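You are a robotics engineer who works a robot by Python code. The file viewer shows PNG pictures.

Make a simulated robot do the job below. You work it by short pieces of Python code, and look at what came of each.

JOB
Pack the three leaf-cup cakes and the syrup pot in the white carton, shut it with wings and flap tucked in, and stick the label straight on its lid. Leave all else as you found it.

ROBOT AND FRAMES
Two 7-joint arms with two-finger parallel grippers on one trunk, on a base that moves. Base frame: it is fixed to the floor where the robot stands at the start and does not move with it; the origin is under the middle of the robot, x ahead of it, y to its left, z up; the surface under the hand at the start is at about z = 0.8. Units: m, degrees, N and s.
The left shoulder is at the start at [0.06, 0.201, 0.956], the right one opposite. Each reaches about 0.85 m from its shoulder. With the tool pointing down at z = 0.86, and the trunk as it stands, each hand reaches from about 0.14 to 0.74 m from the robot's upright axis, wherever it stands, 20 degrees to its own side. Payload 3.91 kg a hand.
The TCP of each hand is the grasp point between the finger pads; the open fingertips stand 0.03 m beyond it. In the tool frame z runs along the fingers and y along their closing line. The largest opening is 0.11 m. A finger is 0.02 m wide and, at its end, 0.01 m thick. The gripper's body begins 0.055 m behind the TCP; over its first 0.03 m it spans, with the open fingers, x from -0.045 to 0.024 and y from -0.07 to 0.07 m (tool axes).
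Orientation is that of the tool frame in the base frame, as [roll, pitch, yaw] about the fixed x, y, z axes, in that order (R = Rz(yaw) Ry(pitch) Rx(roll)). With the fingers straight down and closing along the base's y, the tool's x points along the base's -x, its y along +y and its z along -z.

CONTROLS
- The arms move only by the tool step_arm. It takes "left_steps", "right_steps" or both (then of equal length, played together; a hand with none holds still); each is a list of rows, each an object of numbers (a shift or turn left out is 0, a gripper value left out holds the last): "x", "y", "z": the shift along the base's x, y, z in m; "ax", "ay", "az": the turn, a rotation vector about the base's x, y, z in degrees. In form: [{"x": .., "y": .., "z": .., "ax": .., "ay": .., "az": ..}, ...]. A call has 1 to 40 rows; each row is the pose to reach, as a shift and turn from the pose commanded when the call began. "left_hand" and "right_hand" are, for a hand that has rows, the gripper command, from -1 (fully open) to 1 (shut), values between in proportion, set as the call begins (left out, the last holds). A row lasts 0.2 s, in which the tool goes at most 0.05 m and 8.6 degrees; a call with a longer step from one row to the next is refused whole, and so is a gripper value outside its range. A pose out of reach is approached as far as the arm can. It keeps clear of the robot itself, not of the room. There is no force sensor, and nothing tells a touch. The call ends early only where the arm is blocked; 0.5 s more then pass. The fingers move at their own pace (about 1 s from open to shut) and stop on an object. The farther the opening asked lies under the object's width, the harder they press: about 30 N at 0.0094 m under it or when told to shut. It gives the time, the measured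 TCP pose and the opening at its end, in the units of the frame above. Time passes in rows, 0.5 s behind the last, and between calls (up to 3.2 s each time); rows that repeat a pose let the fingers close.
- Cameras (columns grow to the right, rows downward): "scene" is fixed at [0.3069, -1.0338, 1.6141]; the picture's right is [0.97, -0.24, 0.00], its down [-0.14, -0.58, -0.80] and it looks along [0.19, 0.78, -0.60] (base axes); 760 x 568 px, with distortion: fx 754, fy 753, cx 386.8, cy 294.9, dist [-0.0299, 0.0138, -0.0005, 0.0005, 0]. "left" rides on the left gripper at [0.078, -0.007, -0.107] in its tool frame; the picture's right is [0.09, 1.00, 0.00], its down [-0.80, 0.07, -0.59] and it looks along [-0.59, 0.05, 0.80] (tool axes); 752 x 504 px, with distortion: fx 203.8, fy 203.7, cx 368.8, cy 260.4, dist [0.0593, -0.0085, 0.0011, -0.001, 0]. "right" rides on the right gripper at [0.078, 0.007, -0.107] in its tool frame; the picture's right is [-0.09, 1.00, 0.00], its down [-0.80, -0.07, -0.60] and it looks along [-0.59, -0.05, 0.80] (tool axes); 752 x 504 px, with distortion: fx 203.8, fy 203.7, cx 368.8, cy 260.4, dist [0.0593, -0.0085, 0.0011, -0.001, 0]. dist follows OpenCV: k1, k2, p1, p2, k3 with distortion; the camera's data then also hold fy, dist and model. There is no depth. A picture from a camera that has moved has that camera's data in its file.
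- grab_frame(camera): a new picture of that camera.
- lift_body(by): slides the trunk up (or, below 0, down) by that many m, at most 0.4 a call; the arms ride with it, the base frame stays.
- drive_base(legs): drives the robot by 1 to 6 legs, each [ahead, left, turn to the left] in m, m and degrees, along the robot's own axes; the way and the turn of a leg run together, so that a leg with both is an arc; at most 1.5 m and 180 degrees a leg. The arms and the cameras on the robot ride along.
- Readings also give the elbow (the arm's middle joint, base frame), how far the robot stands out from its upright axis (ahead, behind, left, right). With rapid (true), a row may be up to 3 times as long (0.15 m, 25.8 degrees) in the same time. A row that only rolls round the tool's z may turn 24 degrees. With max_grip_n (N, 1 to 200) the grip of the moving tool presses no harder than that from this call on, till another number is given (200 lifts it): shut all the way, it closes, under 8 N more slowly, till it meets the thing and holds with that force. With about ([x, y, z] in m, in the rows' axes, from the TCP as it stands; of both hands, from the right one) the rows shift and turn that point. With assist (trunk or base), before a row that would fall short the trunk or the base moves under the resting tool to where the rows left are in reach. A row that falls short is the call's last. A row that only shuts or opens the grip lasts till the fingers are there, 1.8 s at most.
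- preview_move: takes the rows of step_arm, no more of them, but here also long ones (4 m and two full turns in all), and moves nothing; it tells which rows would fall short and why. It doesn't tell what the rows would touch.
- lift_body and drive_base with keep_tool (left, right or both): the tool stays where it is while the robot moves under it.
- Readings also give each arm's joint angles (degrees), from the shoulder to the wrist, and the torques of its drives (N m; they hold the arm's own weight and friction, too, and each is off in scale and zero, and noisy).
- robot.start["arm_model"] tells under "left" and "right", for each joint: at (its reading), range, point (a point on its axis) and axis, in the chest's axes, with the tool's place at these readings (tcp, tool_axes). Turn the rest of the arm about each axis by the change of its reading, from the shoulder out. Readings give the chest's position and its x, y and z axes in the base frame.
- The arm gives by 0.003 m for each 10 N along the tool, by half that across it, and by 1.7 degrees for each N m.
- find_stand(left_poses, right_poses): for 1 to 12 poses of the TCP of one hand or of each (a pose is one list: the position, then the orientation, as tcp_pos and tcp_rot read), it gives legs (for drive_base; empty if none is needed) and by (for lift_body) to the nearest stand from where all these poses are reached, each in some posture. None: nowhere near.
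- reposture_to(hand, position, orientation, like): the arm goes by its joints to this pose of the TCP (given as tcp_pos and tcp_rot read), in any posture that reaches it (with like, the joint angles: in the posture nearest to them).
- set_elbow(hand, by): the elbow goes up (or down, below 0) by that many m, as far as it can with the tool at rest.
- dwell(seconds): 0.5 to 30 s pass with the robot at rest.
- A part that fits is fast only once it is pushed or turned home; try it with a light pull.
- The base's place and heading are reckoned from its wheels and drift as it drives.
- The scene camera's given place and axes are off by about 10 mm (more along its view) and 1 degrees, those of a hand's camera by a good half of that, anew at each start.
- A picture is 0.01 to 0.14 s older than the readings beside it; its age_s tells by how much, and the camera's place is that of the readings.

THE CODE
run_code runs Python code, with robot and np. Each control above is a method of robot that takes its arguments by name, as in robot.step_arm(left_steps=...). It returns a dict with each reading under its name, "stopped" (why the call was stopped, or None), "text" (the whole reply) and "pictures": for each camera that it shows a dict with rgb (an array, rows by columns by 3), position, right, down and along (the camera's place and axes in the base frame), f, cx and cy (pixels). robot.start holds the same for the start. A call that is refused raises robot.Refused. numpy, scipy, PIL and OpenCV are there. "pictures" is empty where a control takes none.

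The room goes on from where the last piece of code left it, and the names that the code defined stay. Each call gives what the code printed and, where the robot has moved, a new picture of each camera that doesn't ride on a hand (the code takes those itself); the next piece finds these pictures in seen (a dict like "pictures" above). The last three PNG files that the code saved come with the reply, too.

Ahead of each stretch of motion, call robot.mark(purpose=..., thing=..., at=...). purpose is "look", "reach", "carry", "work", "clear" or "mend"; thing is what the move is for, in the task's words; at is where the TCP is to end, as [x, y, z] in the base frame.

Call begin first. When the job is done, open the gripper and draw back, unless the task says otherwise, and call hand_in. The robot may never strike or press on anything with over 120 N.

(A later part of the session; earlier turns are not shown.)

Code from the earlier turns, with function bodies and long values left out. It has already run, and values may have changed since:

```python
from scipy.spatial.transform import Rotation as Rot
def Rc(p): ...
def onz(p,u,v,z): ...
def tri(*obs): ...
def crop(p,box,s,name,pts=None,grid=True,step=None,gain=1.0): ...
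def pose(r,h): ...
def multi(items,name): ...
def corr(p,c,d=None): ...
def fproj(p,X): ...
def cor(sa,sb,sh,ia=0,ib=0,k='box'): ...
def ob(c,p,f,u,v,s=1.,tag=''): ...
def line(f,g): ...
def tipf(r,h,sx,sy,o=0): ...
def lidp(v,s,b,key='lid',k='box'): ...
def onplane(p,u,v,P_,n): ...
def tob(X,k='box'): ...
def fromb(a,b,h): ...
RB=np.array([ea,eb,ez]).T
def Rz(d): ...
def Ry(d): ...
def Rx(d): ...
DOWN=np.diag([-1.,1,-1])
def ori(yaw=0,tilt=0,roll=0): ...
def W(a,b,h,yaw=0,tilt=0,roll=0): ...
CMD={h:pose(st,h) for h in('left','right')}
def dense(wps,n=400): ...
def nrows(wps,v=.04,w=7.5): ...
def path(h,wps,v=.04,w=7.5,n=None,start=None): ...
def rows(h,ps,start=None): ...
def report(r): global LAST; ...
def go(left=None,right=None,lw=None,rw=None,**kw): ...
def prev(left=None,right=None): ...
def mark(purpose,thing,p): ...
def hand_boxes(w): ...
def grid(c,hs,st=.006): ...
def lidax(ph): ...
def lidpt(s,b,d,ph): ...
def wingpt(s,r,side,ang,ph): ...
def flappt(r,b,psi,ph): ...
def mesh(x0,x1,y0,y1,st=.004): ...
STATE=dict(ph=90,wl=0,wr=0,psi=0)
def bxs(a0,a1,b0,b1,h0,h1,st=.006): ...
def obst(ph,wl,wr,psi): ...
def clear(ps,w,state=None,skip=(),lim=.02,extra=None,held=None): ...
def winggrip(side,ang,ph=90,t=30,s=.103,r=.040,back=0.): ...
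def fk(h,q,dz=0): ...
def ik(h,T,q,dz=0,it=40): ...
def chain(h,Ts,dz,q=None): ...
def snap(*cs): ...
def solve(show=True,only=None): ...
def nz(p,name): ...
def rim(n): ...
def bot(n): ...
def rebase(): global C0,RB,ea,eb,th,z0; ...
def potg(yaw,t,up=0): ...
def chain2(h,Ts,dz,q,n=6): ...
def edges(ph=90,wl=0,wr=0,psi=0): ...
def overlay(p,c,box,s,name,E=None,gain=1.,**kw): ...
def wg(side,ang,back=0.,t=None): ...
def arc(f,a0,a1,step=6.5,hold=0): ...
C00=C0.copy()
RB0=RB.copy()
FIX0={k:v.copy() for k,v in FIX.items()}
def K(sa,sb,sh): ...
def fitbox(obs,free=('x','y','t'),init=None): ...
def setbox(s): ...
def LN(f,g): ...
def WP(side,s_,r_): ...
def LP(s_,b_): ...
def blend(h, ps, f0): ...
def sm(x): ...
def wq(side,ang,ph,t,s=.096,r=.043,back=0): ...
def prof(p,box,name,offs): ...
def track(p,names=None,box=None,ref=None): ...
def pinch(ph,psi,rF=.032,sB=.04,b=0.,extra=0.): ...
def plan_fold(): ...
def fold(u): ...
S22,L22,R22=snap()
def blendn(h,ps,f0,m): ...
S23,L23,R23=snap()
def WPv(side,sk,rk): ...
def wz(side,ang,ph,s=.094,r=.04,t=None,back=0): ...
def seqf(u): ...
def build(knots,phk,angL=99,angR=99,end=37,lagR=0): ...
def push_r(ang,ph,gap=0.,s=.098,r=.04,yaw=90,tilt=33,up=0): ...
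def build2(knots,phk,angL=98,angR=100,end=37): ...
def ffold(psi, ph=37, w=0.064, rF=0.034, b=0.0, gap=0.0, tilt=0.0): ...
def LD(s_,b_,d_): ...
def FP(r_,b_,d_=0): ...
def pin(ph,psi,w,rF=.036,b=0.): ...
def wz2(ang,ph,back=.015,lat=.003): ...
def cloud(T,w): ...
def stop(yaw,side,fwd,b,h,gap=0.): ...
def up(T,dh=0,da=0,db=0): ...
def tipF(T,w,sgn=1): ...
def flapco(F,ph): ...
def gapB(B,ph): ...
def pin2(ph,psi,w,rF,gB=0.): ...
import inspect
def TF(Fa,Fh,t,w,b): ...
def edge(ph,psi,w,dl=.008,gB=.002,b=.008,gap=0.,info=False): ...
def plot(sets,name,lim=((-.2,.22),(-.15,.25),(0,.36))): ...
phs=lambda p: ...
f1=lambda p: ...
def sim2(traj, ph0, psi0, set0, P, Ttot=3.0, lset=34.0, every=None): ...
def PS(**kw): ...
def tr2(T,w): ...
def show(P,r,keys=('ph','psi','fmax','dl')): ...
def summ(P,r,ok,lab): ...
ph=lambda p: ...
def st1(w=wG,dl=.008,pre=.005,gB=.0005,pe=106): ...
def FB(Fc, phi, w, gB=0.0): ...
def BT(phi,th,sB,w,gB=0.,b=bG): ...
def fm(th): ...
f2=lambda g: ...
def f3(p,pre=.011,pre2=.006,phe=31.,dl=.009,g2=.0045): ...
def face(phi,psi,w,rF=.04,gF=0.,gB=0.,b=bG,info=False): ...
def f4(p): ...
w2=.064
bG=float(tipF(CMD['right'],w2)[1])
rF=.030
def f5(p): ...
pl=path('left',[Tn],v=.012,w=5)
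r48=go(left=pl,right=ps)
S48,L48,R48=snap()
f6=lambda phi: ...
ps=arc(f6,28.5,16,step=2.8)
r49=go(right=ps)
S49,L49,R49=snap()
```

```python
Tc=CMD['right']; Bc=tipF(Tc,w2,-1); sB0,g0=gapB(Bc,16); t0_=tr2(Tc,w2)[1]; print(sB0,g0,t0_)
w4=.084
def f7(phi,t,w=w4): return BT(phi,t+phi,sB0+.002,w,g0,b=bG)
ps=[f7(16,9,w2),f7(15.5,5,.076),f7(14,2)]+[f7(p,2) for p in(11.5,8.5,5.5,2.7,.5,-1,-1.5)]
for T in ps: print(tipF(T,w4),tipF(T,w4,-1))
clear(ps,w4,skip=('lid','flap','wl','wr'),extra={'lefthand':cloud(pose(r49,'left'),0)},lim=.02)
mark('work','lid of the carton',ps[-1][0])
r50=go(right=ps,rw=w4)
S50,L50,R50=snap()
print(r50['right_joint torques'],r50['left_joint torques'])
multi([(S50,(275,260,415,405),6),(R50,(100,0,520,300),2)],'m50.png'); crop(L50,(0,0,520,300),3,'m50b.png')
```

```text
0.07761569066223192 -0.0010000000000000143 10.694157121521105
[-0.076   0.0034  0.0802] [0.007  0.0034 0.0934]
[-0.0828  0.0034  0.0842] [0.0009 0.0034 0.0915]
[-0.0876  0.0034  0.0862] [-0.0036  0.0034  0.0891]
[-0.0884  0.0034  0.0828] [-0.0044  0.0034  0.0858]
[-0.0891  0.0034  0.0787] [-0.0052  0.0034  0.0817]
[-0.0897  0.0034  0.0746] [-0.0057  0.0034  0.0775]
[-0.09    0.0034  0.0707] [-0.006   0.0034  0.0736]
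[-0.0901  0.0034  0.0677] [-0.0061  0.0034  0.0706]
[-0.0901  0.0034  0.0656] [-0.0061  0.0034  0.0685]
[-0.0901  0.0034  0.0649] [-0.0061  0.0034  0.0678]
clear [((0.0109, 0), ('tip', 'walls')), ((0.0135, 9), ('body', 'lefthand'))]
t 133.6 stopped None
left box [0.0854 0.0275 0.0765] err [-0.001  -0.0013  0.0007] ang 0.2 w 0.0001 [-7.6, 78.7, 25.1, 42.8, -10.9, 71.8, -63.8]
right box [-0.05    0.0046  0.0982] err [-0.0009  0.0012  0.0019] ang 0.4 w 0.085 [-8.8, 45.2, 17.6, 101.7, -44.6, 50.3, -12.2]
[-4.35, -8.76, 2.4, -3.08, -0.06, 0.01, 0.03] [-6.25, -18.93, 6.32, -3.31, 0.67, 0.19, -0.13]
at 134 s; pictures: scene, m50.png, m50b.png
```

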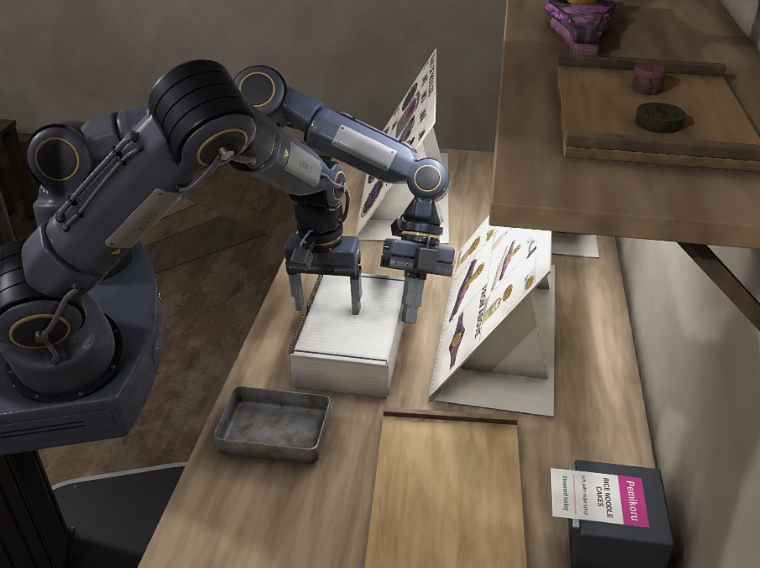

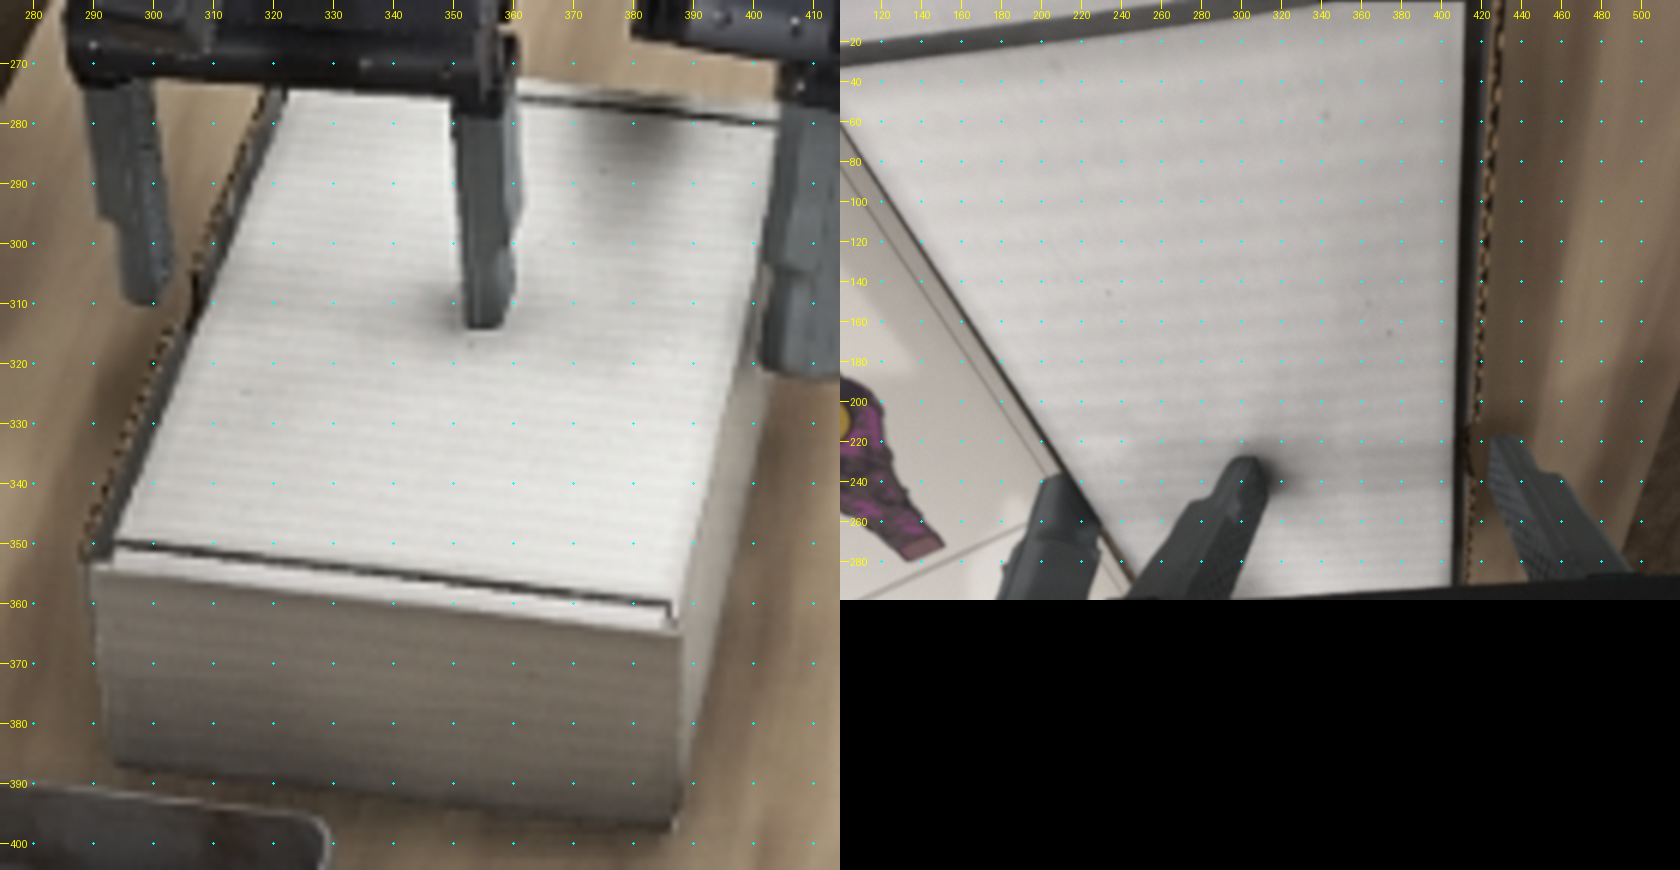

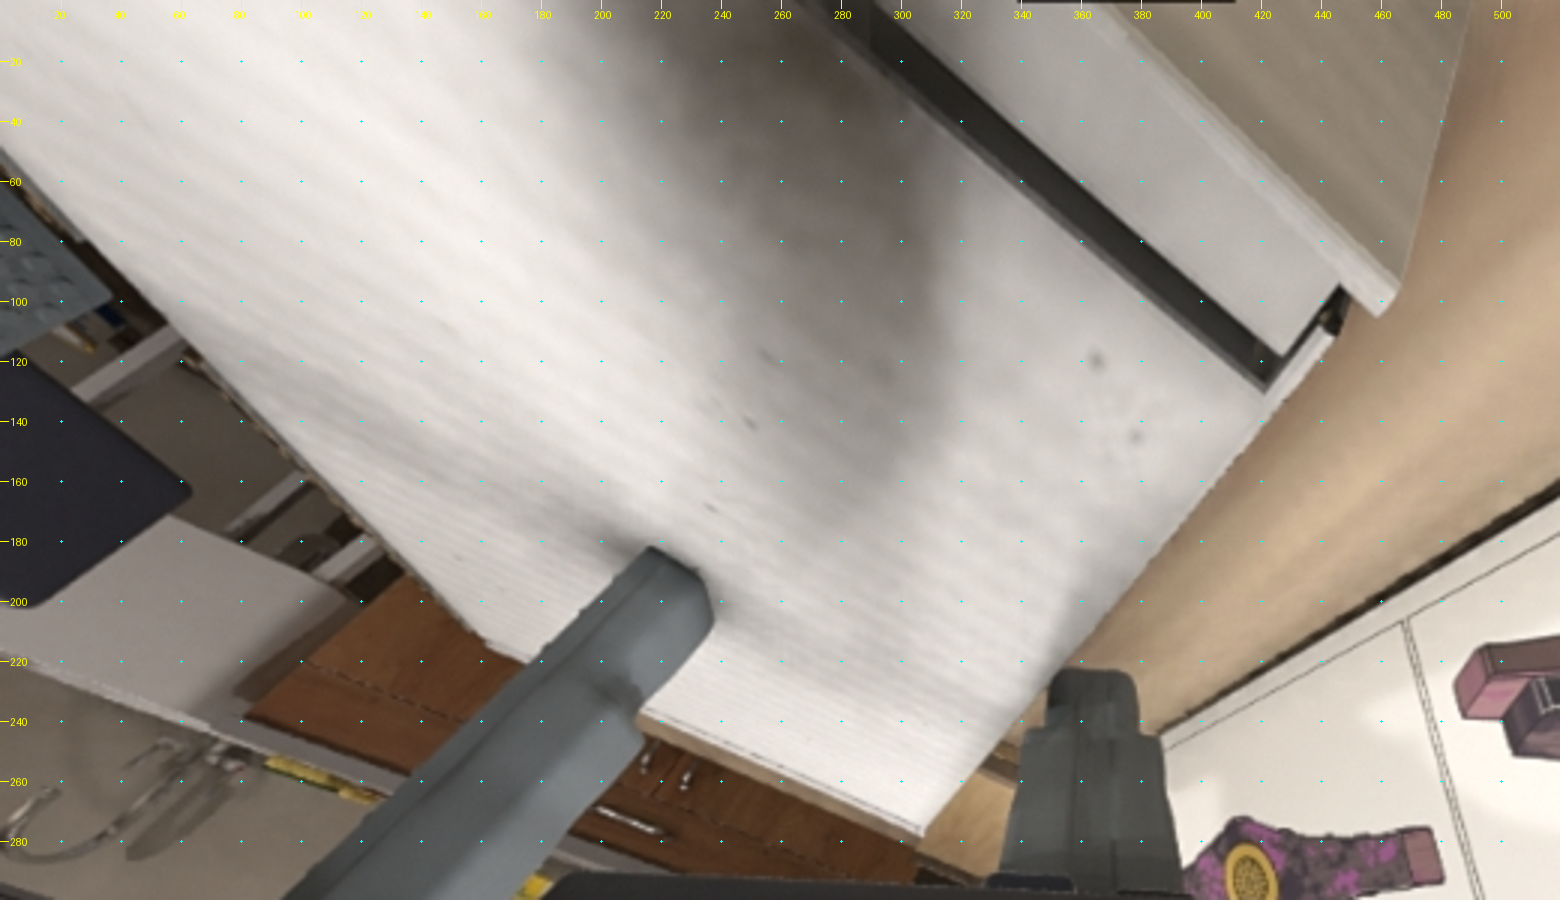

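```python
crop(S50,(520,430,700,568),7,'lab1.png',gain=1.3)
crop(R22,(240,220,400,320),8,'lab2.png',gain=1.5)
crop(R23,(240,190,400,300),8,'lab3.png',gain=1.5)
for nm in('R22','R23'):
    q=corr(globals()[nm],'right'); print(nm,q['position'],(q['position']-C00)@RB0)
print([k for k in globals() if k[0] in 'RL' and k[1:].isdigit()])
```

```text
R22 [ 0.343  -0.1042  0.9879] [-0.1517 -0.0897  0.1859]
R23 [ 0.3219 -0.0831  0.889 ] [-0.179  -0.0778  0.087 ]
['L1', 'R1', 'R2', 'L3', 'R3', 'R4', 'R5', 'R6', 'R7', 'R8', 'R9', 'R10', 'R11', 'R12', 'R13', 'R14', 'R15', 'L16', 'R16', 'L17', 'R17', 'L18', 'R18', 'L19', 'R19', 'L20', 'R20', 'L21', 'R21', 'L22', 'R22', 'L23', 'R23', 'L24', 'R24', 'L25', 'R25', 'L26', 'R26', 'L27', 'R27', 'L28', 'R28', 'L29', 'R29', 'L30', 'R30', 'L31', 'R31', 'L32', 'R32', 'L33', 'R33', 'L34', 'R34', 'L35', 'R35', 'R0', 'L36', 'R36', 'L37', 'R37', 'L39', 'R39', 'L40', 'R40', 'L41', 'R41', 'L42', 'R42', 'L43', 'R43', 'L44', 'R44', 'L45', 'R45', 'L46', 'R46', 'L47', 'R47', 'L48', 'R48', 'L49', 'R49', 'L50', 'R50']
at 134 s; pictures: lab1.png, lab2.png, lab3.png
```

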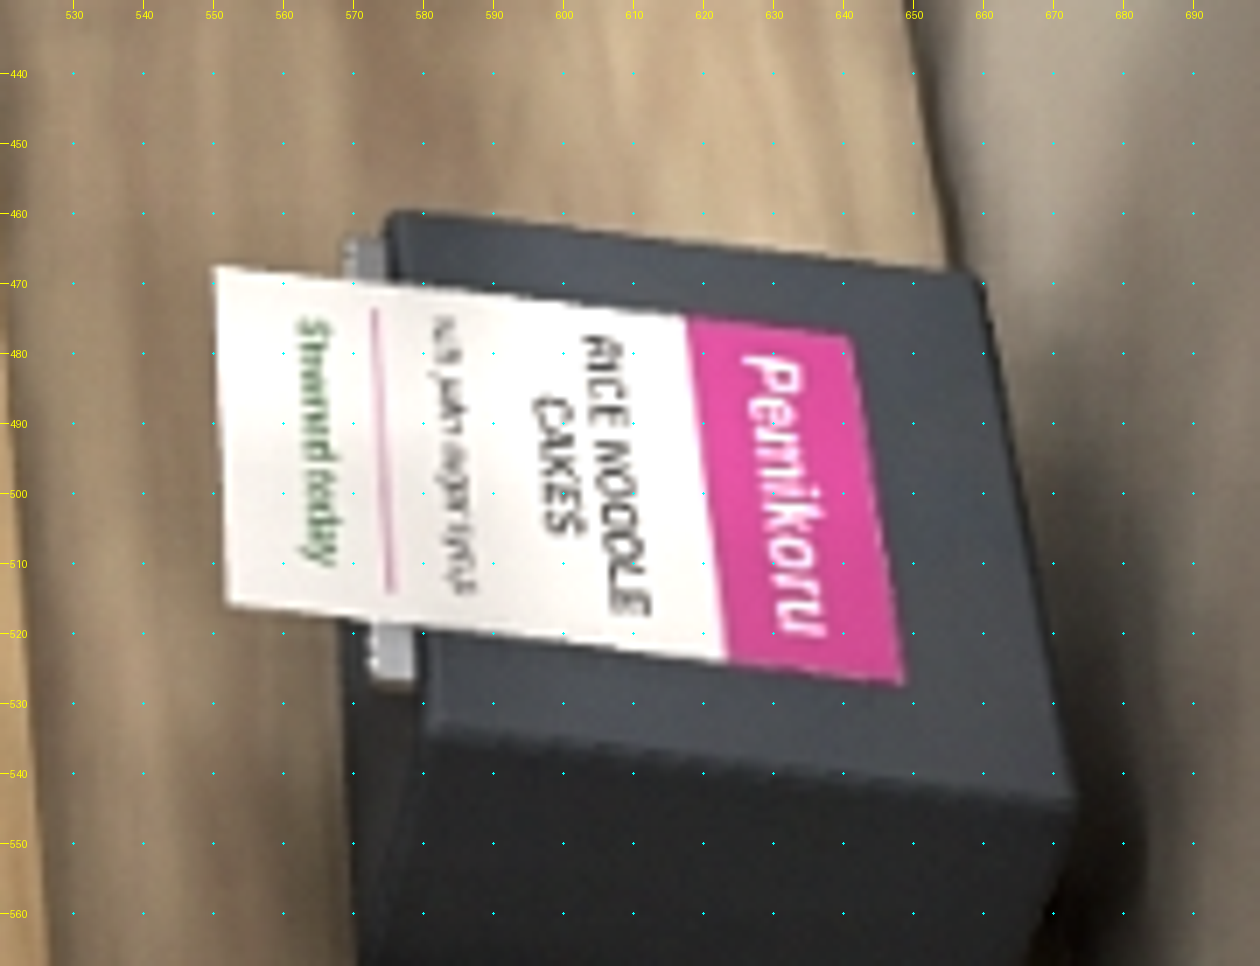

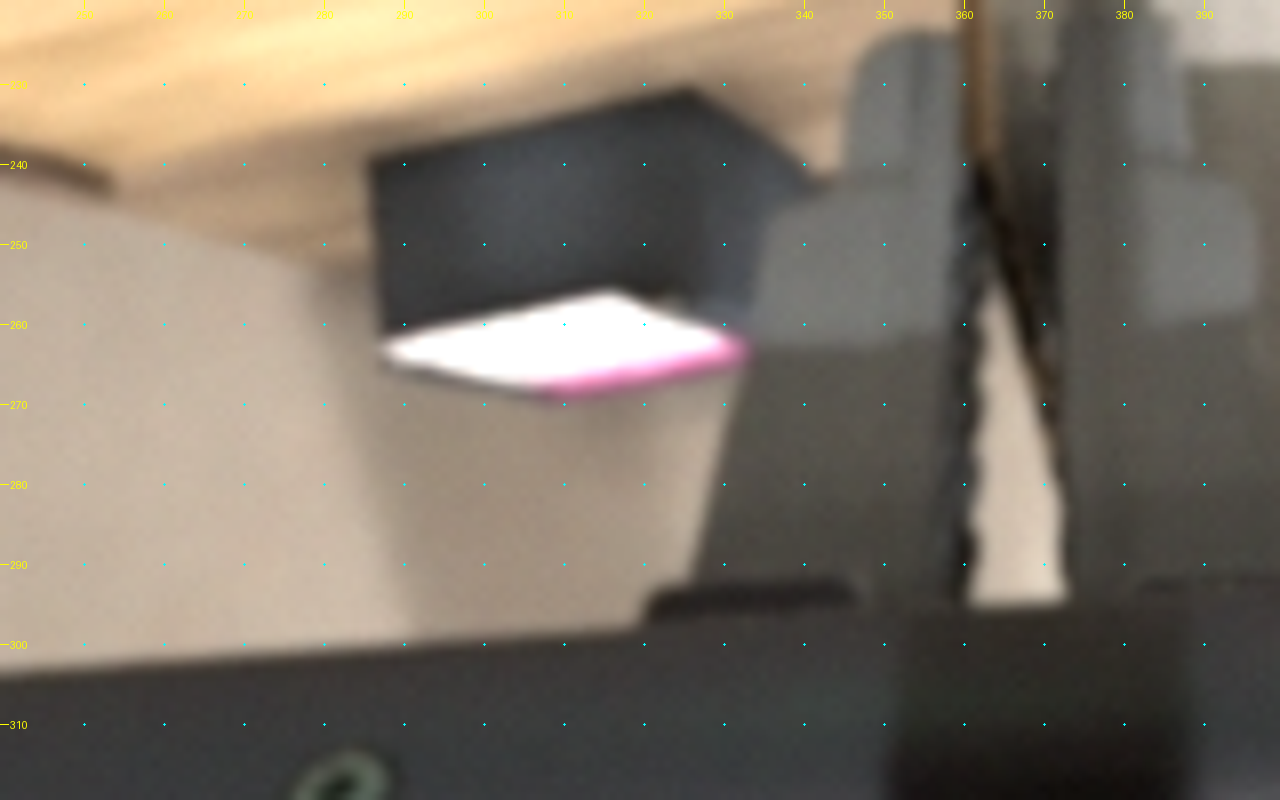

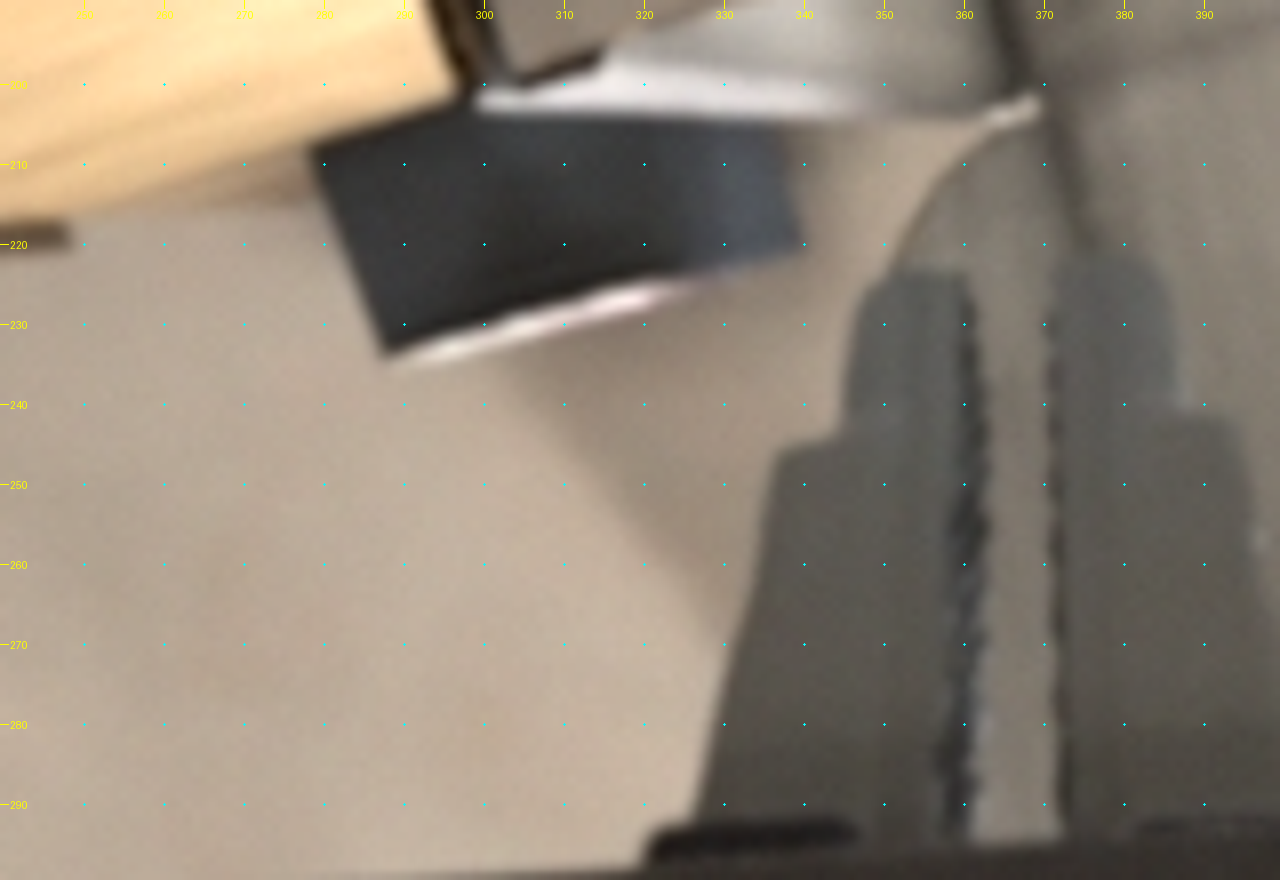

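```python
qs=corr(S50,'scene'); spx=[(550,467.4),(640.9,477.5),(648.6,527.2),(551.8,515.8)]
q22=corr(R22,'right'); r22px=[(315.5,255.5),(333,263),(305.5,269),(286.5,263.3)]
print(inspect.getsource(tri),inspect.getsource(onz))
for a,b in zip(spx,r22px):
    print(tri([(qs,*a),(q22,*b)]))
```

```text
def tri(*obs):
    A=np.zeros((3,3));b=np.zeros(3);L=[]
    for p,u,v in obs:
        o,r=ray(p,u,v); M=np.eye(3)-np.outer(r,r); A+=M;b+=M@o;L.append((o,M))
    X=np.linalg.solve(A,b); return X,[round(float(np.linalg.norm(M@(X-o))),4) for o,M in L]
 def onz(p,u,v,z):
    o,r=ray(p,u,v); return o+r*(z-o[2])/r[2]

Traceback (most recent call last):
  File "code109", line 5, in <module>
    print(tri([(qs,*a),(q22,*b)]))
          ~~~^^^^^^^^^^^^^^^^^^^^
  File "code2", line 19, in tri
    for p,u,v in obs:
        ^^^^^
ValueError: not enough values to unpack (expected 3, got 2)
at 134 s; pictures: none, as the robot has not moved
```

```python
LX=[]
for a,b in zip(spx,r22px):
    X,e=tri((qs,*a),(q22,*b)); LX.append(X); print(X,(X-C00)@RB0,e)
LX=np.array(LX); items=[]
for k in ['R%d'%i for i in range(0,51)]:
    p=globals().get(k)
    if not isinstance(p,dict): continue
    q=corr(p,'right'); cc=(LX-q['position'])@Rc(q)
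    if (cc[:,2]>.05).all():
        uv=fproj(q,LX)
        if (np.hypot(cc[:,0],cc[:,1])<2.2*cc[:,2]).all() and uv.min()>0 and uv[:,0].max()<752 and uv[:,1].max()<300:
            print(k,'d %.2f'%np.linalg.norm(LX.mean(0)-q['position']),uv.mean(0).round(0),(q['position']-C00)@RB0)
```

```text
[ 0.6762 -0.4565  0.8717] [ 0.2875 -0.2953  0.0698] [0.0011, 0.0011]
[ 0.781  -0.5006  0.8747] [ 0.4012 -0.2978  0.0727] [0.0013, 0.0013]
[ 0.7476 -0.5764  0.8784] [ 0.3979 -0.3805  0.0765] [0.0043, 0.0043]
[ 0.6483 -0.5288  0.8744] [ 0.2881 -0.3727  0.0725] [0.0003, 0.0003]
R22 d 0.56 [311. 263.] [-0.1517 -0.0897  0.1859]
R23 d 0.58 [310. 229.] [-0.179  -0.0778  0.087 ]
R24 d 0.47 [133. 230.] [-0.0689 -0.2139  0.2558]
at 134 s; pictures: none, as the robot has not moved
```

```python
am=robot.start['arm_model']['right']; print(am if len(str(am))<2500 else str(am)[:2500])
zL=.8745
LC=np.array([onz(qs,u,v,zL) for u,v in spx]); print((LC-C00)@RB0,np.linalg.norm(LC-np.roll(LC,-1,0),axis=1))
dL=(LC[1]-LC[0]+LC[2]-LC[3]); print('label heading',np.degrees(np.arctan2(dL[1],dL[0])))
for nm,(u,v) in dict(lip0=(569,464),lip1=(573,527),d0=(575.5,460),d1=(580.5,534),d2=(659,469),d3=(673,544)).items(): print(nm,(onz(qs,u,v,zL)-C00)@RB0)
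print({k:(v.min(0).round(3),v.max(0).round(3)) for k,v in FIX0.items()})
```

```text
{'at': [22.83, 4.96, -6.79, 95.94, -17.86, 69.74, -24.81], 'range': [[-129.0, 129.0], [-84.0, 118.0], [-147.0, 147.0], [2.0, 152.0], [-164.0, 164.0], [-115.0, 115.0], [-172.0, 172.0]], 'point': [[0.0586, -0.1453, -0.1507], [0.0583, -0.2004, 0.0005], [0.0663, -0.2381, 0.0943], [0.0847, -0.3261, 0.3132], [0.17, -0.3654, 0.279], [0.3511, -0.4487, 0.2065], [0.3514, -0.4488, 0.1365]], 'axis': [[0.0016, 0.3419, -0.9398], [0.3874, 0.8661, 0.3158], [0.0781, -0.3721, 0.9249], [0.4933, 0.8206, 0.2885], [0.8537, -0.3929, -0.3419], [0.4182, 0.9084, 0.0003], [0.0043, -0.0016, -1.0]], 'slides': [False, False, False, False, False, False, False], 'tcp': [0.352, -0.4491, 0.0015], 'tool_axes': [[-1.0, -0.0016, -0.0043], [-0.0016, 1.0, -0.0017], [0.0043, -0.0016, -1.0]]}
[[ 0.2877 -0.2965  0.0725]
 [ 0.402  -0.2959  0.0725]
 [ 0.402  -0.3726  0.0725]
 [ 0.2879 -0.373   0.0725]] [0.1144 0.0766 0.1141 0.0765]
label heading -21.256787612000696
lip0 [ 0.3122 -0.287   0.0725]
lip1 [ 0.3125 -0.3857  0.0725]
d0 [ 0.3209 -0.2788  0.0725]
d1 [ 0.3208 -0.3945  0.0725]
d2 [ 0.427  -0.278   0.0725]
d3 [ 0.4273 -0.3926  0.0725]
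{'sign': (array([ 0.115, -0.12 ,  0.   ]), array([0.265, 0.28 , 0.26 ])), 'sign2': (array([-0.085,  0.339,  0.   ]), array([0.065, 0.74 , 0.26 ])), 'shelf': (array([ 0.176, -0.5  ,  0.415]), array([0.45, 0.5 , 0.45])), 'tin': (array([-0.19 , -0.262,  0.   ]), array([-0.028, -0.168,  0.034])), 'table': (array([-0.2 , -0.55,  0.  ]), array([0.45, 0.4 , 0.  ])), 'disp': (array([ 0.305, -0.41 ,  0.   ]), array([ 0.415, -0.3  ,  0.1  ])), 'walls': (array([-0.075, -0.117,  0.   ]), array([0.075, 0.117, 0.069]))}
at 134 s; pictures: none, as the robot has not moved
```

```python
obs=[('scene',S50,K(-1,-1,1),289.3,353.5),('scene',S50,K(1,-1,1),387.8,365.3),('scene',S50,K(1,-1,0),387,398.3),('scene',S50,K(-1,-1,0),293,387.3),
('left',L50,K(1,1,1),465,98)]
s50=fitbox(obs,free=('x','y','t'),init=dict(ph=0,psi=90)); setbox(s50)
FIX0['disp']=np.array([[a,b,h] for a in np.linspace(.321,.427,14) for b in np.linspace(-.394,-.278,15) for h in np.linspace(0,.072,10)]+[[.3125,b,.071] for b in np.linspace(-.386,-.287,20)])
FIX0['tray']=np.array([[a,b,.01] for a in np.linspace(.05,.25,26) for b in np.linspace(-.5,-.17,42)]+[[a,b,.02] for a in np.linspace(.05,.25,40) for b in(-.17,-.18,-.5)])
setbox(s50)
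L0=(LC[0]+LC[3])/2; RL=Rz(-21.3)
def LP(da,db,dh,al,RF=None,O=None):
    RF=RL if RF is None else RF; O=L0 if O is None else O
    Rm=RF@Ry(-(90-al))@Rz(90)@DOWN
    return O+RF@[da,db,dh]-Rm[:,2]*.03,Rm
q0=r50['right_joint angles']
for al in(20,30):
    Pl=LP(.017,0,.012,al,RB,fromb(-.057,0,.071))
    print('alpha',al)
    q=chain2('right',[('lift',W(-.05,-.05,.17,90,12)),('via',(fromb(.03,-.27,.16),LP(0,0,0,40)[1])),('pre',LP(-.03,0,.012,al)),('grasp',LP(.017,0,0,al)),('off',LP(-.01,0,.05,al)),('via',(fromb(.0,-.22,.16),Pl[1])),('over',up(Pl,.05)),('place',Pl)],.11,q0)
    clear([LP(.017,0,0,al)],.025,skip=('lid','flap','wl','wr'),lim=.04); clear([Pl],.0,skip=('flap','wl','wr'),lim=.04)
```

```text
{'x': 0.4931, 'y': -0.0749, 't': -21.6986} moved [-0.0228 -0.0074  0.    ] turn -0.18 res [ 1.3 -0.8 -0.1 -2.1  0.2 -1.8  0.4 -1.4 -0.5  0.3]
alpha 20
   right lift e0.000 [  7  29  28 110 -32  47 -29] margin 41 elbow [-0.16 -0.33  0.54]
   right via e0.000 [  23   14    7  139 -151   34   51] margin 13 elbow [-0.23 -0.38  0.56]
   right pre e0.047 [  73   73   67   97 -164   44    3] margin 0 elbow [-0.15 -0.54  0.25]
   right grasp e0.022 [  71   91   86   85 -164   41  -26] margin 0 elbow [-0.14 -0.51  0.15]
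   right off e0.000 [  74   83   86   94 -162   46  -24] margin 0 elbow [-0.15 -0.54  0.19]
   right via e0.000 [  58   56   59  149 -164   96   28] margin 0 elbow [-0.11 -0.49  0.36]
   right over e0.000 [ -26   59   20  125 -116   95   66] margin 3 elbow [-0.14 -0.13  0.47]
   right place e0.000 [ -42   66    0  123 -112   82   80] margin 22 elbow [-0.2  -0.06  0.46]
clear [((0.0137, 0), ('tip', 'disp')), ((0.0259, 0), ('body', 'tray')), ((0.0347, 0), ('fing', 'disp')), ((0.036, 0), ('body', 'table'))]
clear [((0.0043, 0), ('tip', 'lid')), ((0.0081, 0), ('fing', 'lid')), ((0.0086, 0), ('fing', 'walls')), ((0.0136, 0), ('tip', 'walls'))]
alpha 30
   right lift e0.000 [  7  29  28 110 -32  47 -29] margin 41 elbow [-0.16 -0.33  0.54]
   right via e0.000 [  23   14    7  139 -151   34   51] margin 13 elbow [-0.23 -0.38  0.56]
   right pre e0.000 [  57   52   41   95 -157   33   21] margin 4 elbow [-0.12 -0.49  0.39]
   right grasp e0.000 [  60   64   54   82 -148   33   -2] margin 9 elbow [-0.1  -0.5   0.32]
   right off e0.000 [  65   58   62   91 -141   37   -8] margin 16 elbow [-0.13 -0.52  0.34]
   right via e0.000 [  62   50   69  147 -146   85   25] margin 5 elbow [-0.14 -0.5   0.39]
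   right over e0.000 [ -14   56   34  125 -114   93   55] margin 5 elbow [-0.1  -0.18  0.46]
   right place e0.000 [ -28   60   14  124 -114   81   68] margin 24 elbow [-0.14 -0.12  0.47]
clear [((0.0125, 0), ('tip', 'disp')), ((0.0339, 0), ('fing', 'disp'))]
clear [((0.005, 0), ('tip', 'lid')), ((0.0132, 0), ('fing', 'lid')), ((0.0133, 0), ('fing', 'walls')), ((0.0176, 0), ('tip', 'walls'))]
at 134 s; pictures: none, as the robot has not moved
```

```python
def flip(T): return (T[0],T[1]@Rz(180))
al=20
Pl=LP(.017,0,.012,al,RB,fromb(-.057,0,.071))
for fl in(0,1):
    g=(lambda T:flip(T)) if fl else (lambda T:T)
    seen_=[]
    for seed in([30,30,10,110,10,-50,90],[30,30,10,110,10,-50,-90],[50,50,40,100,0,-45,120],[50,50,40,100,0,-45,-60],[10,25,-20,110,40,-50,60],[10,25,-20,110,40,-50,-120]):
        q,e,pts=ik('right',g(LP(-.03,0,.012,al)),seed,.11,it=60)
        if e<.002 and not any(np.abs(q-x).max()<15 for x in seen_):
            seen_.append(q); print('flip',fl,'pre',q.round(0),'elbow',tob(pts[3]).round(2))
            chain2('right',[('grasp',g(LP(.017,0,0,al))),('off',g(LP(-.01,0,.05,al))),('via',g((fromb(.02,-.2,.16),Pl[1]))),('over',g(up(Pl,.05))),('place',g(Pl))],.11,q)
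```

```text
flip 0 pre [ 77. 101.  96.  97.  12. -49. 140.] elbow [-0.18 -0.51  0.09]
   right grasp e0.000 [ 71 101  97  85  13 -43 139] margin 16 elbow [-0.15 -0.49  0.1 ]
   right off e0.000 [ 73  97 100  94  18 -51 137] margin 17 elbow [-0.16 -0.51  0.11]
   right via e0.000 [  69  107   87  144   -3 -103  151] margin 8 elbow [-0.16 -0.47  0.07]
   right over e0.149 [  21  118   81  127  -36 -115  148] margin 0 elbow [-0.08 -0.22  0.08]
   right place e0.099 [  28  118   69  124  -29 -115  163] margin 0 elbow [-0.08 -0.25  0.07]
flip 0 pre [  29.   48.   -3.   97.   -7.  -43. -103.] elbow [-0.08 -0.38  0.44]
   right grasp e0.000 [ 27  53  -6  85  -7 -37 -99] margin 56 elbow [-0.06 -0.36  0.41]
   right off e0.000 [ 23  44  -9  94  -7 -36 -98] margin 58 elbow [-0.09 -0.36  0.46]
   right via e0.000 [  -4   35   -7  144   25  -76 -106] margin 8 elbow [-0.15 -0.28  0.53]
   right over e0.000 [ -41   57    5  126   70  -83 -108] margin 8 elbow [-0.2 -0.1  0.5]
   right place e0.000 [-47  66  -5 123  70 -77 -98] margin 26 elbow [-0.22 -0.04  0.47]
flip 1 pre [ 32.  47.   1.  97.  -6. -43.  74.] elbow [-0.08 -0.39  0.43]
   right grasp e0.000 [ 31  53   1  85  -6 -36  74] margin 56 elbow [-0.07 -0.38  0.41]
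   right off e0.000 [ 30  44   1  94  -4 -36  73] margin 58 elbow [-0.1  -0.38  0.45]
   right via e0.000 [  8  35   7 144  25 -79  67] margin 8 elbow [-0.13 -0.32  0.52]
   right over e0.000 [-33  58  13 126  67 -89  69] margin 8 elbow [-0.17 -0.11  0.49]
   right place e0.000 [-43  66   0 123  68 -81  80] margin 26 elbow [-0.2  -0.05  0.46]
flip 1 pre [ 75.  81.  76.  97.  10. -45. -10.] elbow [-0.16 -0.55  0.2 ]
   right grasp e0.000 [ 68  80  72  85  10 -39  -7] margin 37 elbow [-0.13 -0.52  0.22]
   right off e0.000 [ 71  70  72  94  16 -42  -4] margin 39 elbow [-0.14 -0.54  0.27]
   right via e0.000 [ 61  69  68 144  14 -99  14] margin 8 elbow [-0.1  -0.5   0.28]
   right over e0.000 [ -20   61   27  125   62 -101   64] margin 0 elbow [-0.11 -0.14  0.45]
   right place e0.000 [-38  66   4 123  66 -86  78] margin 18 elbow [-0.18 -0.06  0.46]
at 134 s; pictures: none, as the robot has not moved
```

```python
STATE.update(ph=0,psi=90)
Tlift=W(-.055,-.02,.165,90,4); Tre=LP(-.05,0,.06,24)
qa,e,_=ik('right',Tlift,q0,.11); qb,e2,_=ik('right',Tre,[29,48,-3,97,-7,-43,-103],.11); print(qa.round(0),qb.round(0),e,e2)
pp=[fk('right',qa+(qb-qa)*u,.11)[:2] for u in np.linspace(0,1,11)]
for T in pp: print(tob(T[0]),(RB.T@T[1][:,2]).round(2),(RB.T@T[1][:,0]).round(2))
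clear(pp,.03,extra={'lefthand':cloud(pose(r50,'left'),0)},lim=.08)
print(Tre[0],np.degrees(Rot.from_matrix(Tre[1]).as_euler('xyz')))
```

```text
[ -3.  35.  24. 104. -36.  55. -21.] [  24.   37.   -6.  102.   -4.  -34. -103.] 3.0066300830337574e-16 3.924217143305966e-14
[-0.055 -0.02   0.165] [-0.    0.07 -1.  ] [-0.   -1.   -0.07]
[-0.0294 -0.0178  0.1528] [ 0.02  0.19 -0.98] [ 0.02 -0.98 -0.19]
[ 0.0008 -0.0207  0.1431] [ 0.07  0.29 -0.95] [ 0.04 -0.96 -0.29]
[ 0.0348 -0.03    0.1359] [ 0.15  0.38 -0.91] [ 0.07 -0.93 -0.37]
[ 0.0713 -0.0472  0.1307] [ 0.25  0.43 -0.87] [ 0.09 -0.9  -0.42]
[ 0.1087 -0.0731  0.1274] [ 0.38  0.45 -0.81] [ 0.12 -0.89 -0.44]
[ 0.1448 -0.1081  0.1262] [ 0.51  0.43 -0.74] [ 0.15 -0.9  -0.42]
[ 0.1775 -0.1522  0.127 ] [ 0.64  0.37 -0.67] [ 0.16 -0.92 -0.36]
[ 0.2045 -0.2044  0.1302] [ 0.75  0.28 -0.59] [ 0.14 -0.95 -0.27]
[ 0.224  -0.2633  0.136 ] [ 0.85  0.15 -0.51] [ 0.09 -0.98 -0.15]
[ 0.2342 -0.3269  0.1448] [ 0.91  0.01 -0.41] [ 0.01 -1.   -0.  ]
clear [((0.0178, 6), ('tip', 'sign')), ((0.0244, 4), ('tip', 'lid')), ((0.0262, 2), ('fing', 'lefthand')), ((0.0278, 4), ('tip', 'walls')), ((0.0293, 2), ('tip', 'lefthand')), ((0.0361, 6), ('fing', 'sign')), ((0.0389, 5), ('fing', 'walls')), ((0.0392, 5), ('fing', 'lid')), ((0.0438, 2), ('back', 'lefthand')), ((0.0471, 1), ('body', 'lefthand')), ((0.0476, 5), ('fing', 'wr')), ((0.0486, 5), ('tip', 'wr')), ((0.0545, 1), ('tip', 'flap')), ((0.0589, 6), ('body', 'walls')), ((0.0639, 6), ('body', 'lid')), ((0.0639, 6), ('body', 'wr')), ((0.0688, 7), ('tip', 'tray')), ((0.074, 6), ('body', 'sign')), ((0.0769, 2), ('fing', 'flap'))]
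[ 0.5898 -0.4653  0.9467] [-114.     0.  -111.3]
at 134 s; pictures: none, as the robot has not moved
```

```python
for Tl_ in [W(.02,-.24,.17,90,15),W(.06,-.27,.17,90,15),W(.10,-.28,.17,90,22)]:
    wps=[up(CMD['right'],.035,0,-.004),W(-.04,-.07,.165,90,5),Tl_]
    ps=path('right',wps,v=.042,w=7.5); q=q0
    for T in ps: q,e,_=ik('right',T,q,.11,it=14)
    qa=q; pp=[fk('right',qa+(qb-qa)*u,.11)[:2] for u in np.linspace(0,1,7)]
    print(len(ps),qa.round(0),[tuple(tob(T[0]).round(2)) for T in pp].__str__().replace('np.float64',''))
    clear(pp,.03,lim=.06); clear(ps[2:],.06,extra={'lefthand':cloud(pose(r50,'left'),0)},lim=.03)
```

```text
9 [ 40.  19.  27. 106. -17.  51. -74.] [((0.02), (-0.24), (0.17)), ((0.07), (-0.24), (0.15)), ((0.11), (-0.24), (0.14)), ((0.15), (-0.25), (0.13)), ((0.19), (-0.27), (0.13)), ((0.21), (-0.3), (0.13)), ((0.23), (-0.33), (0.14))]
clear []
clear []
10 [ 42.  24.  26.  97. -17.  56. -78.] [((0.06), (-0.27), (0.17)), ((0.1), (-0.26), (0.15)), ((0.14), (-0.26), (0.14)), ((0.17), (-0.27), (0.13)), ((0.2), (-0.29), (0.13)), ((0.22), (-0.31), (0.13)), ((0.23), (-0.33), (0.14))]
clear []
clear []
11 [ 46.  30.  29.  87. -12.  60. -86.] [((0.1), (-0.28), (0.17)), ((0.13), (-0.27), (0.15)), ((0.16), (-0.28), (0.13)), ((0.19), (-0.28), (0.12)), ((0.21), (-0.29), (0.12)), ((0.23), (-0.31), (0.13)), ((0.23), (-0.33), (0.14))]
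clear [((0.0519, 0), ('wrist', 'shelf'))]
clear []
at 134 s; pictures: none, as the robot has not moved
```

```python
wps=[up(CMD['right'],.035,0,-.004),W(-.04,-.07,.165,90,5),W(.02,-.24,.17,90,15)]
ps=path('right',wps,v=.042,w=7.5)
for T in ps[:4]: print(tob(T[0]))
mark('clear','lid of the carton',ps[-1][0])
r51=go(right=ps,rw=.03)
S51,L51,R51=snap()
crop(S51,(275,260,415,405),7,'m51.png'); crop(L51,(0,0,520,300),3,'m51b.png')
```

```text
[-0.0442  0.001   0.1145]
[-0.0446 -0.0163  0.1466]
[-0.0432 -0.0534  0.1621]
[-0.0331 -0.0923  0.1664]
t 136.5 stopped None
left box [0.0909 0.0257 0.0762] err [-0.0005 -0.0004  0.0004] ang 0.2 w 0.0001 [-7.6, 78.8, 25.1, 42.7, -10.9, 71.9, -63.8]
right box [ 0.0191 -0.2392  0.1679] err [-0.0009  0.0008 -0.0021] ang 0.4 w 0.0296 [38.2, 18.2, 25.2, 107.1, -15.6, 50.6, -74.5]
at 137 s; pictures: scene, m51.png, m51b.png
```

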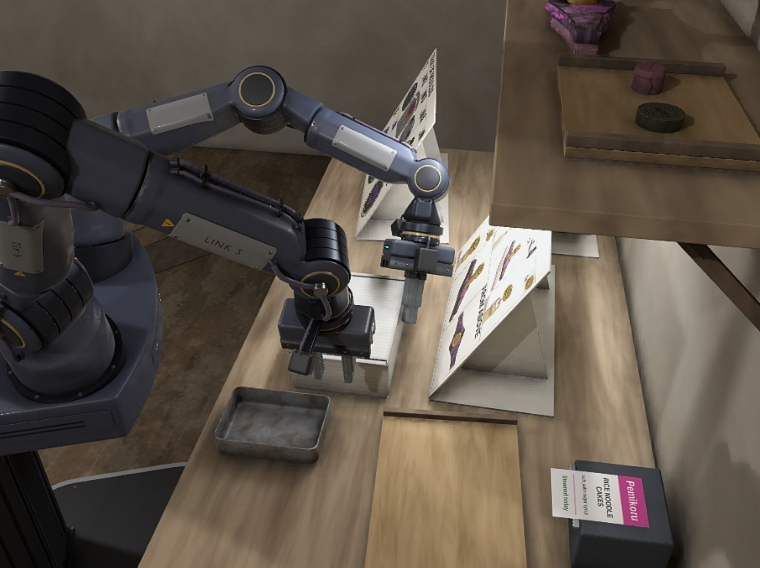

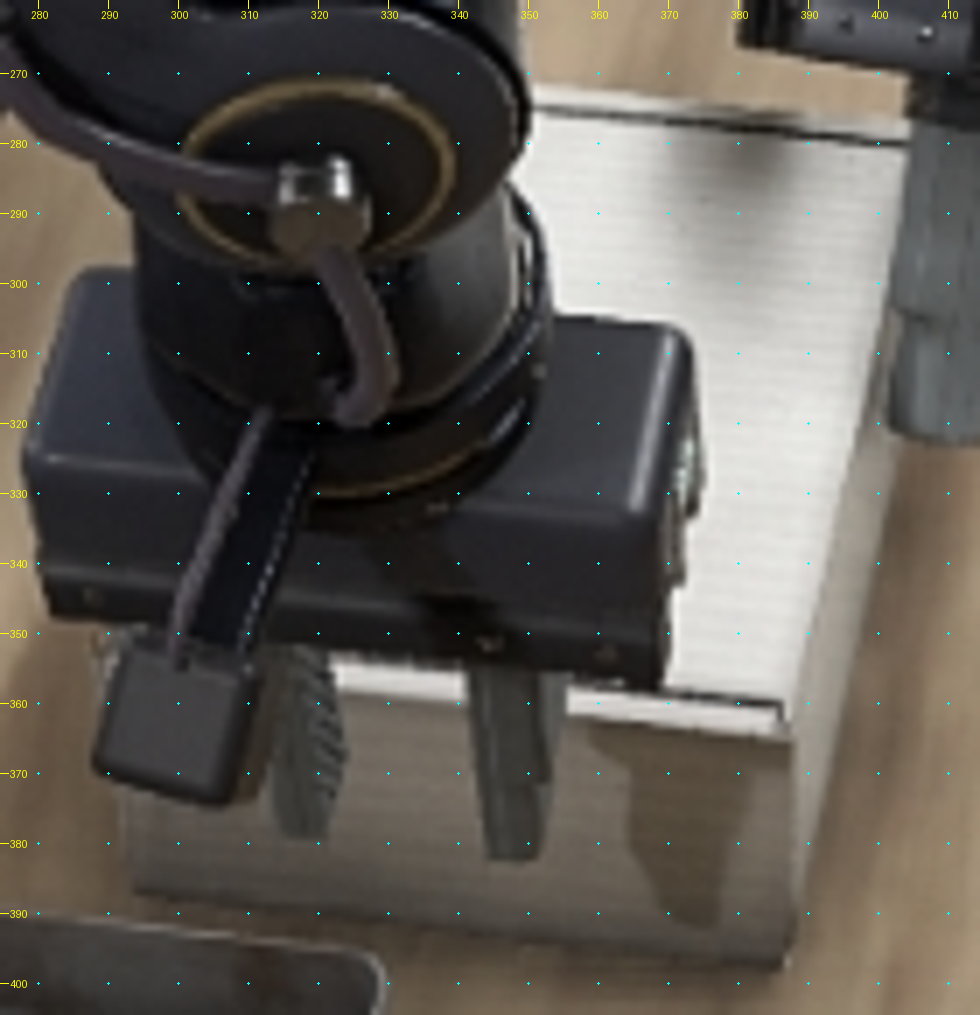

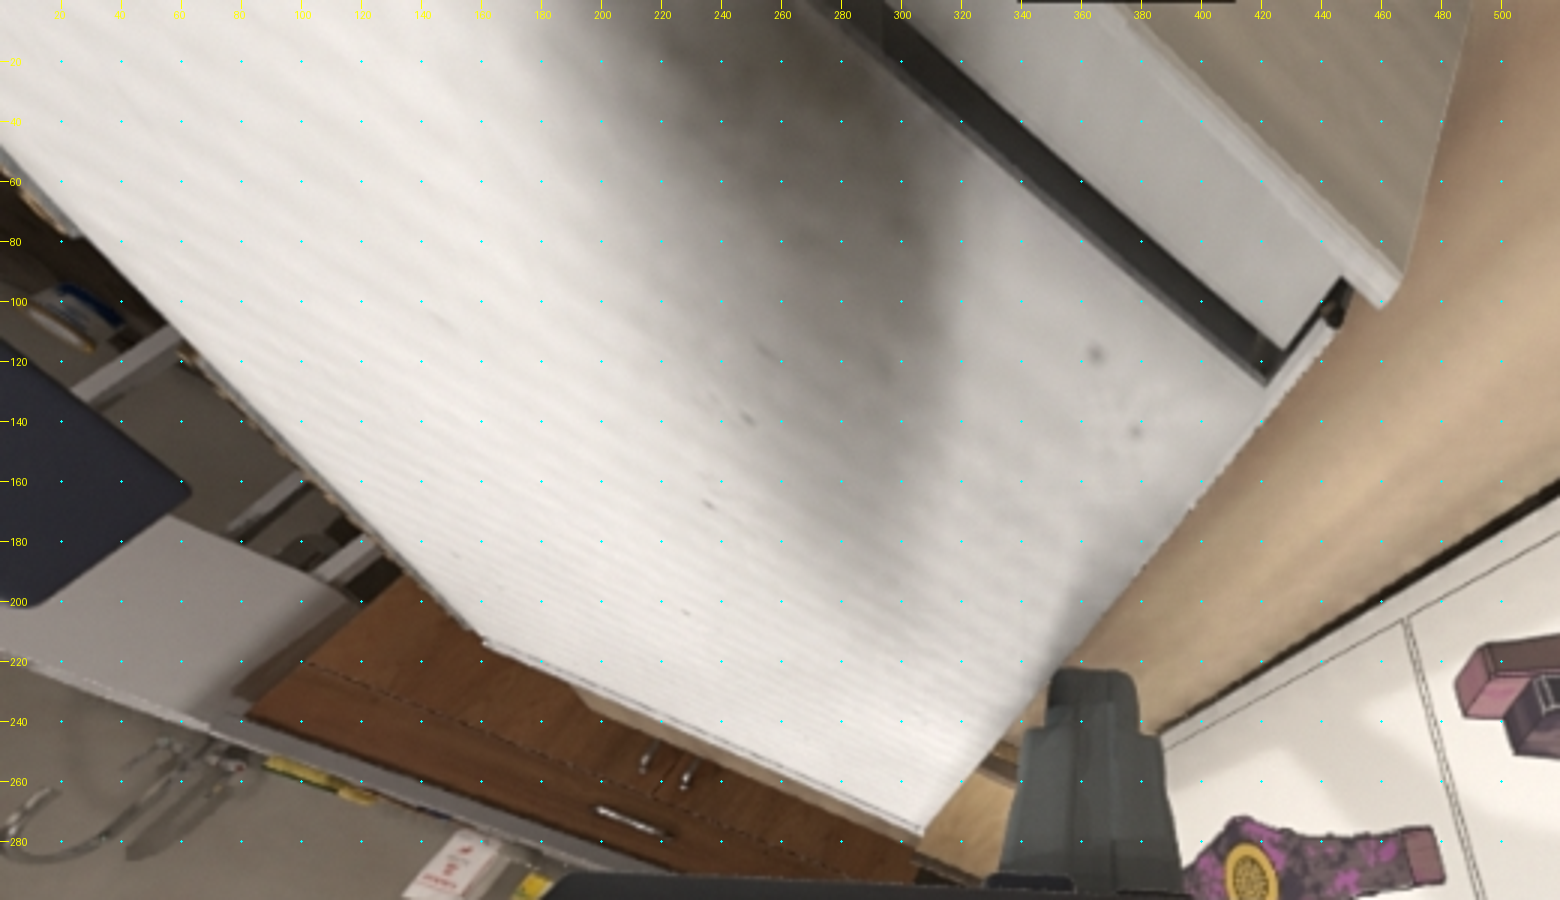

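```python
Tre=LP(-.035,0,.035,20); qb,e,_=ik('right',Tre,qb,.11); qa=np.array(r51['right_joint angles'])
pp=[fk('right',qa+(qb-qa)*u,.11)[:2] for u in np.linspace(0,1,9)]; clear(pp,.03,lim=.06); print(qb.round(0))
mark('reach','label',Tre[0])
r52=robot.reposture_to(hand='right',position=[float(x) for x in Tre[0]],orientation=[float(x) for x in np.degrees(Rot.from_matrix(Tre[1]).as_euler('xyz'))],like=[float(x) for x in qb])
CMD['right']=Tre; report(r52); print(r52['text'][:600])
S52,L52,R52=snap()
crop(R52,(200,0,560,300),4,'m52.png',gain=1.2); crop(S52,(440,380,700,568),5,'m52b.png')
```

```text
clear []
[  25.   44.   -7.   99.   -7.  -42. -100.]
t 139.2 stopped None
left box [0.0909 0.0257 0.0763] err [-0.0005 -0.0004  0.0005] ang 0.2 w 0.0001 [-7.5, 78.7, 25.1, 42.9, -10.9, 71.8, -63.8]
right box [ 0.2472 -0.3265  0.1173] err [-0.0012  0.0003 -0.0005] ang 0.3 w 0.0296 [26.5, 43.1, -5.3, 99.9, -7.0, -41.6, -101.2]
time_s: 139.2
left_tcp_pos: [0.5871, -0.0847, 0.8783]
left_tcp_rot: [-161.0, 28.8, 98.7]
left_grip_width: 0.0001
left_joint angles: [-7.5, 78.7, 25.1, 42.9, -10.9, 71.8, -63.8]
left_joint torques: [-6.09, -18.57, 6.15, -3.1, 0.64, 0.15, -0.12]
left_elbow: [0.3904, 0.1827, 1.1435]
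right_tcp_pos: [0.6021, -0.4697, 0.9193]
right_tcp_rot: [-110.1, -0.2, -111.1]
right_grip_width: 0.0296
right_joint angles: [26.5, 43.1, -5.3, 99.9, -7.0, -41.6, -101.2]
right_joint torques: [-4.12, -12.96, 1.45, -4.88, -0.34, -0.67, 0.0]
right_elbow: [0.268, -0.381, 1.2628]
trunk travel left (down, up): [-0.51, 0.08]
at 139 s; pictures: scene, m52.png, m52b.png
```

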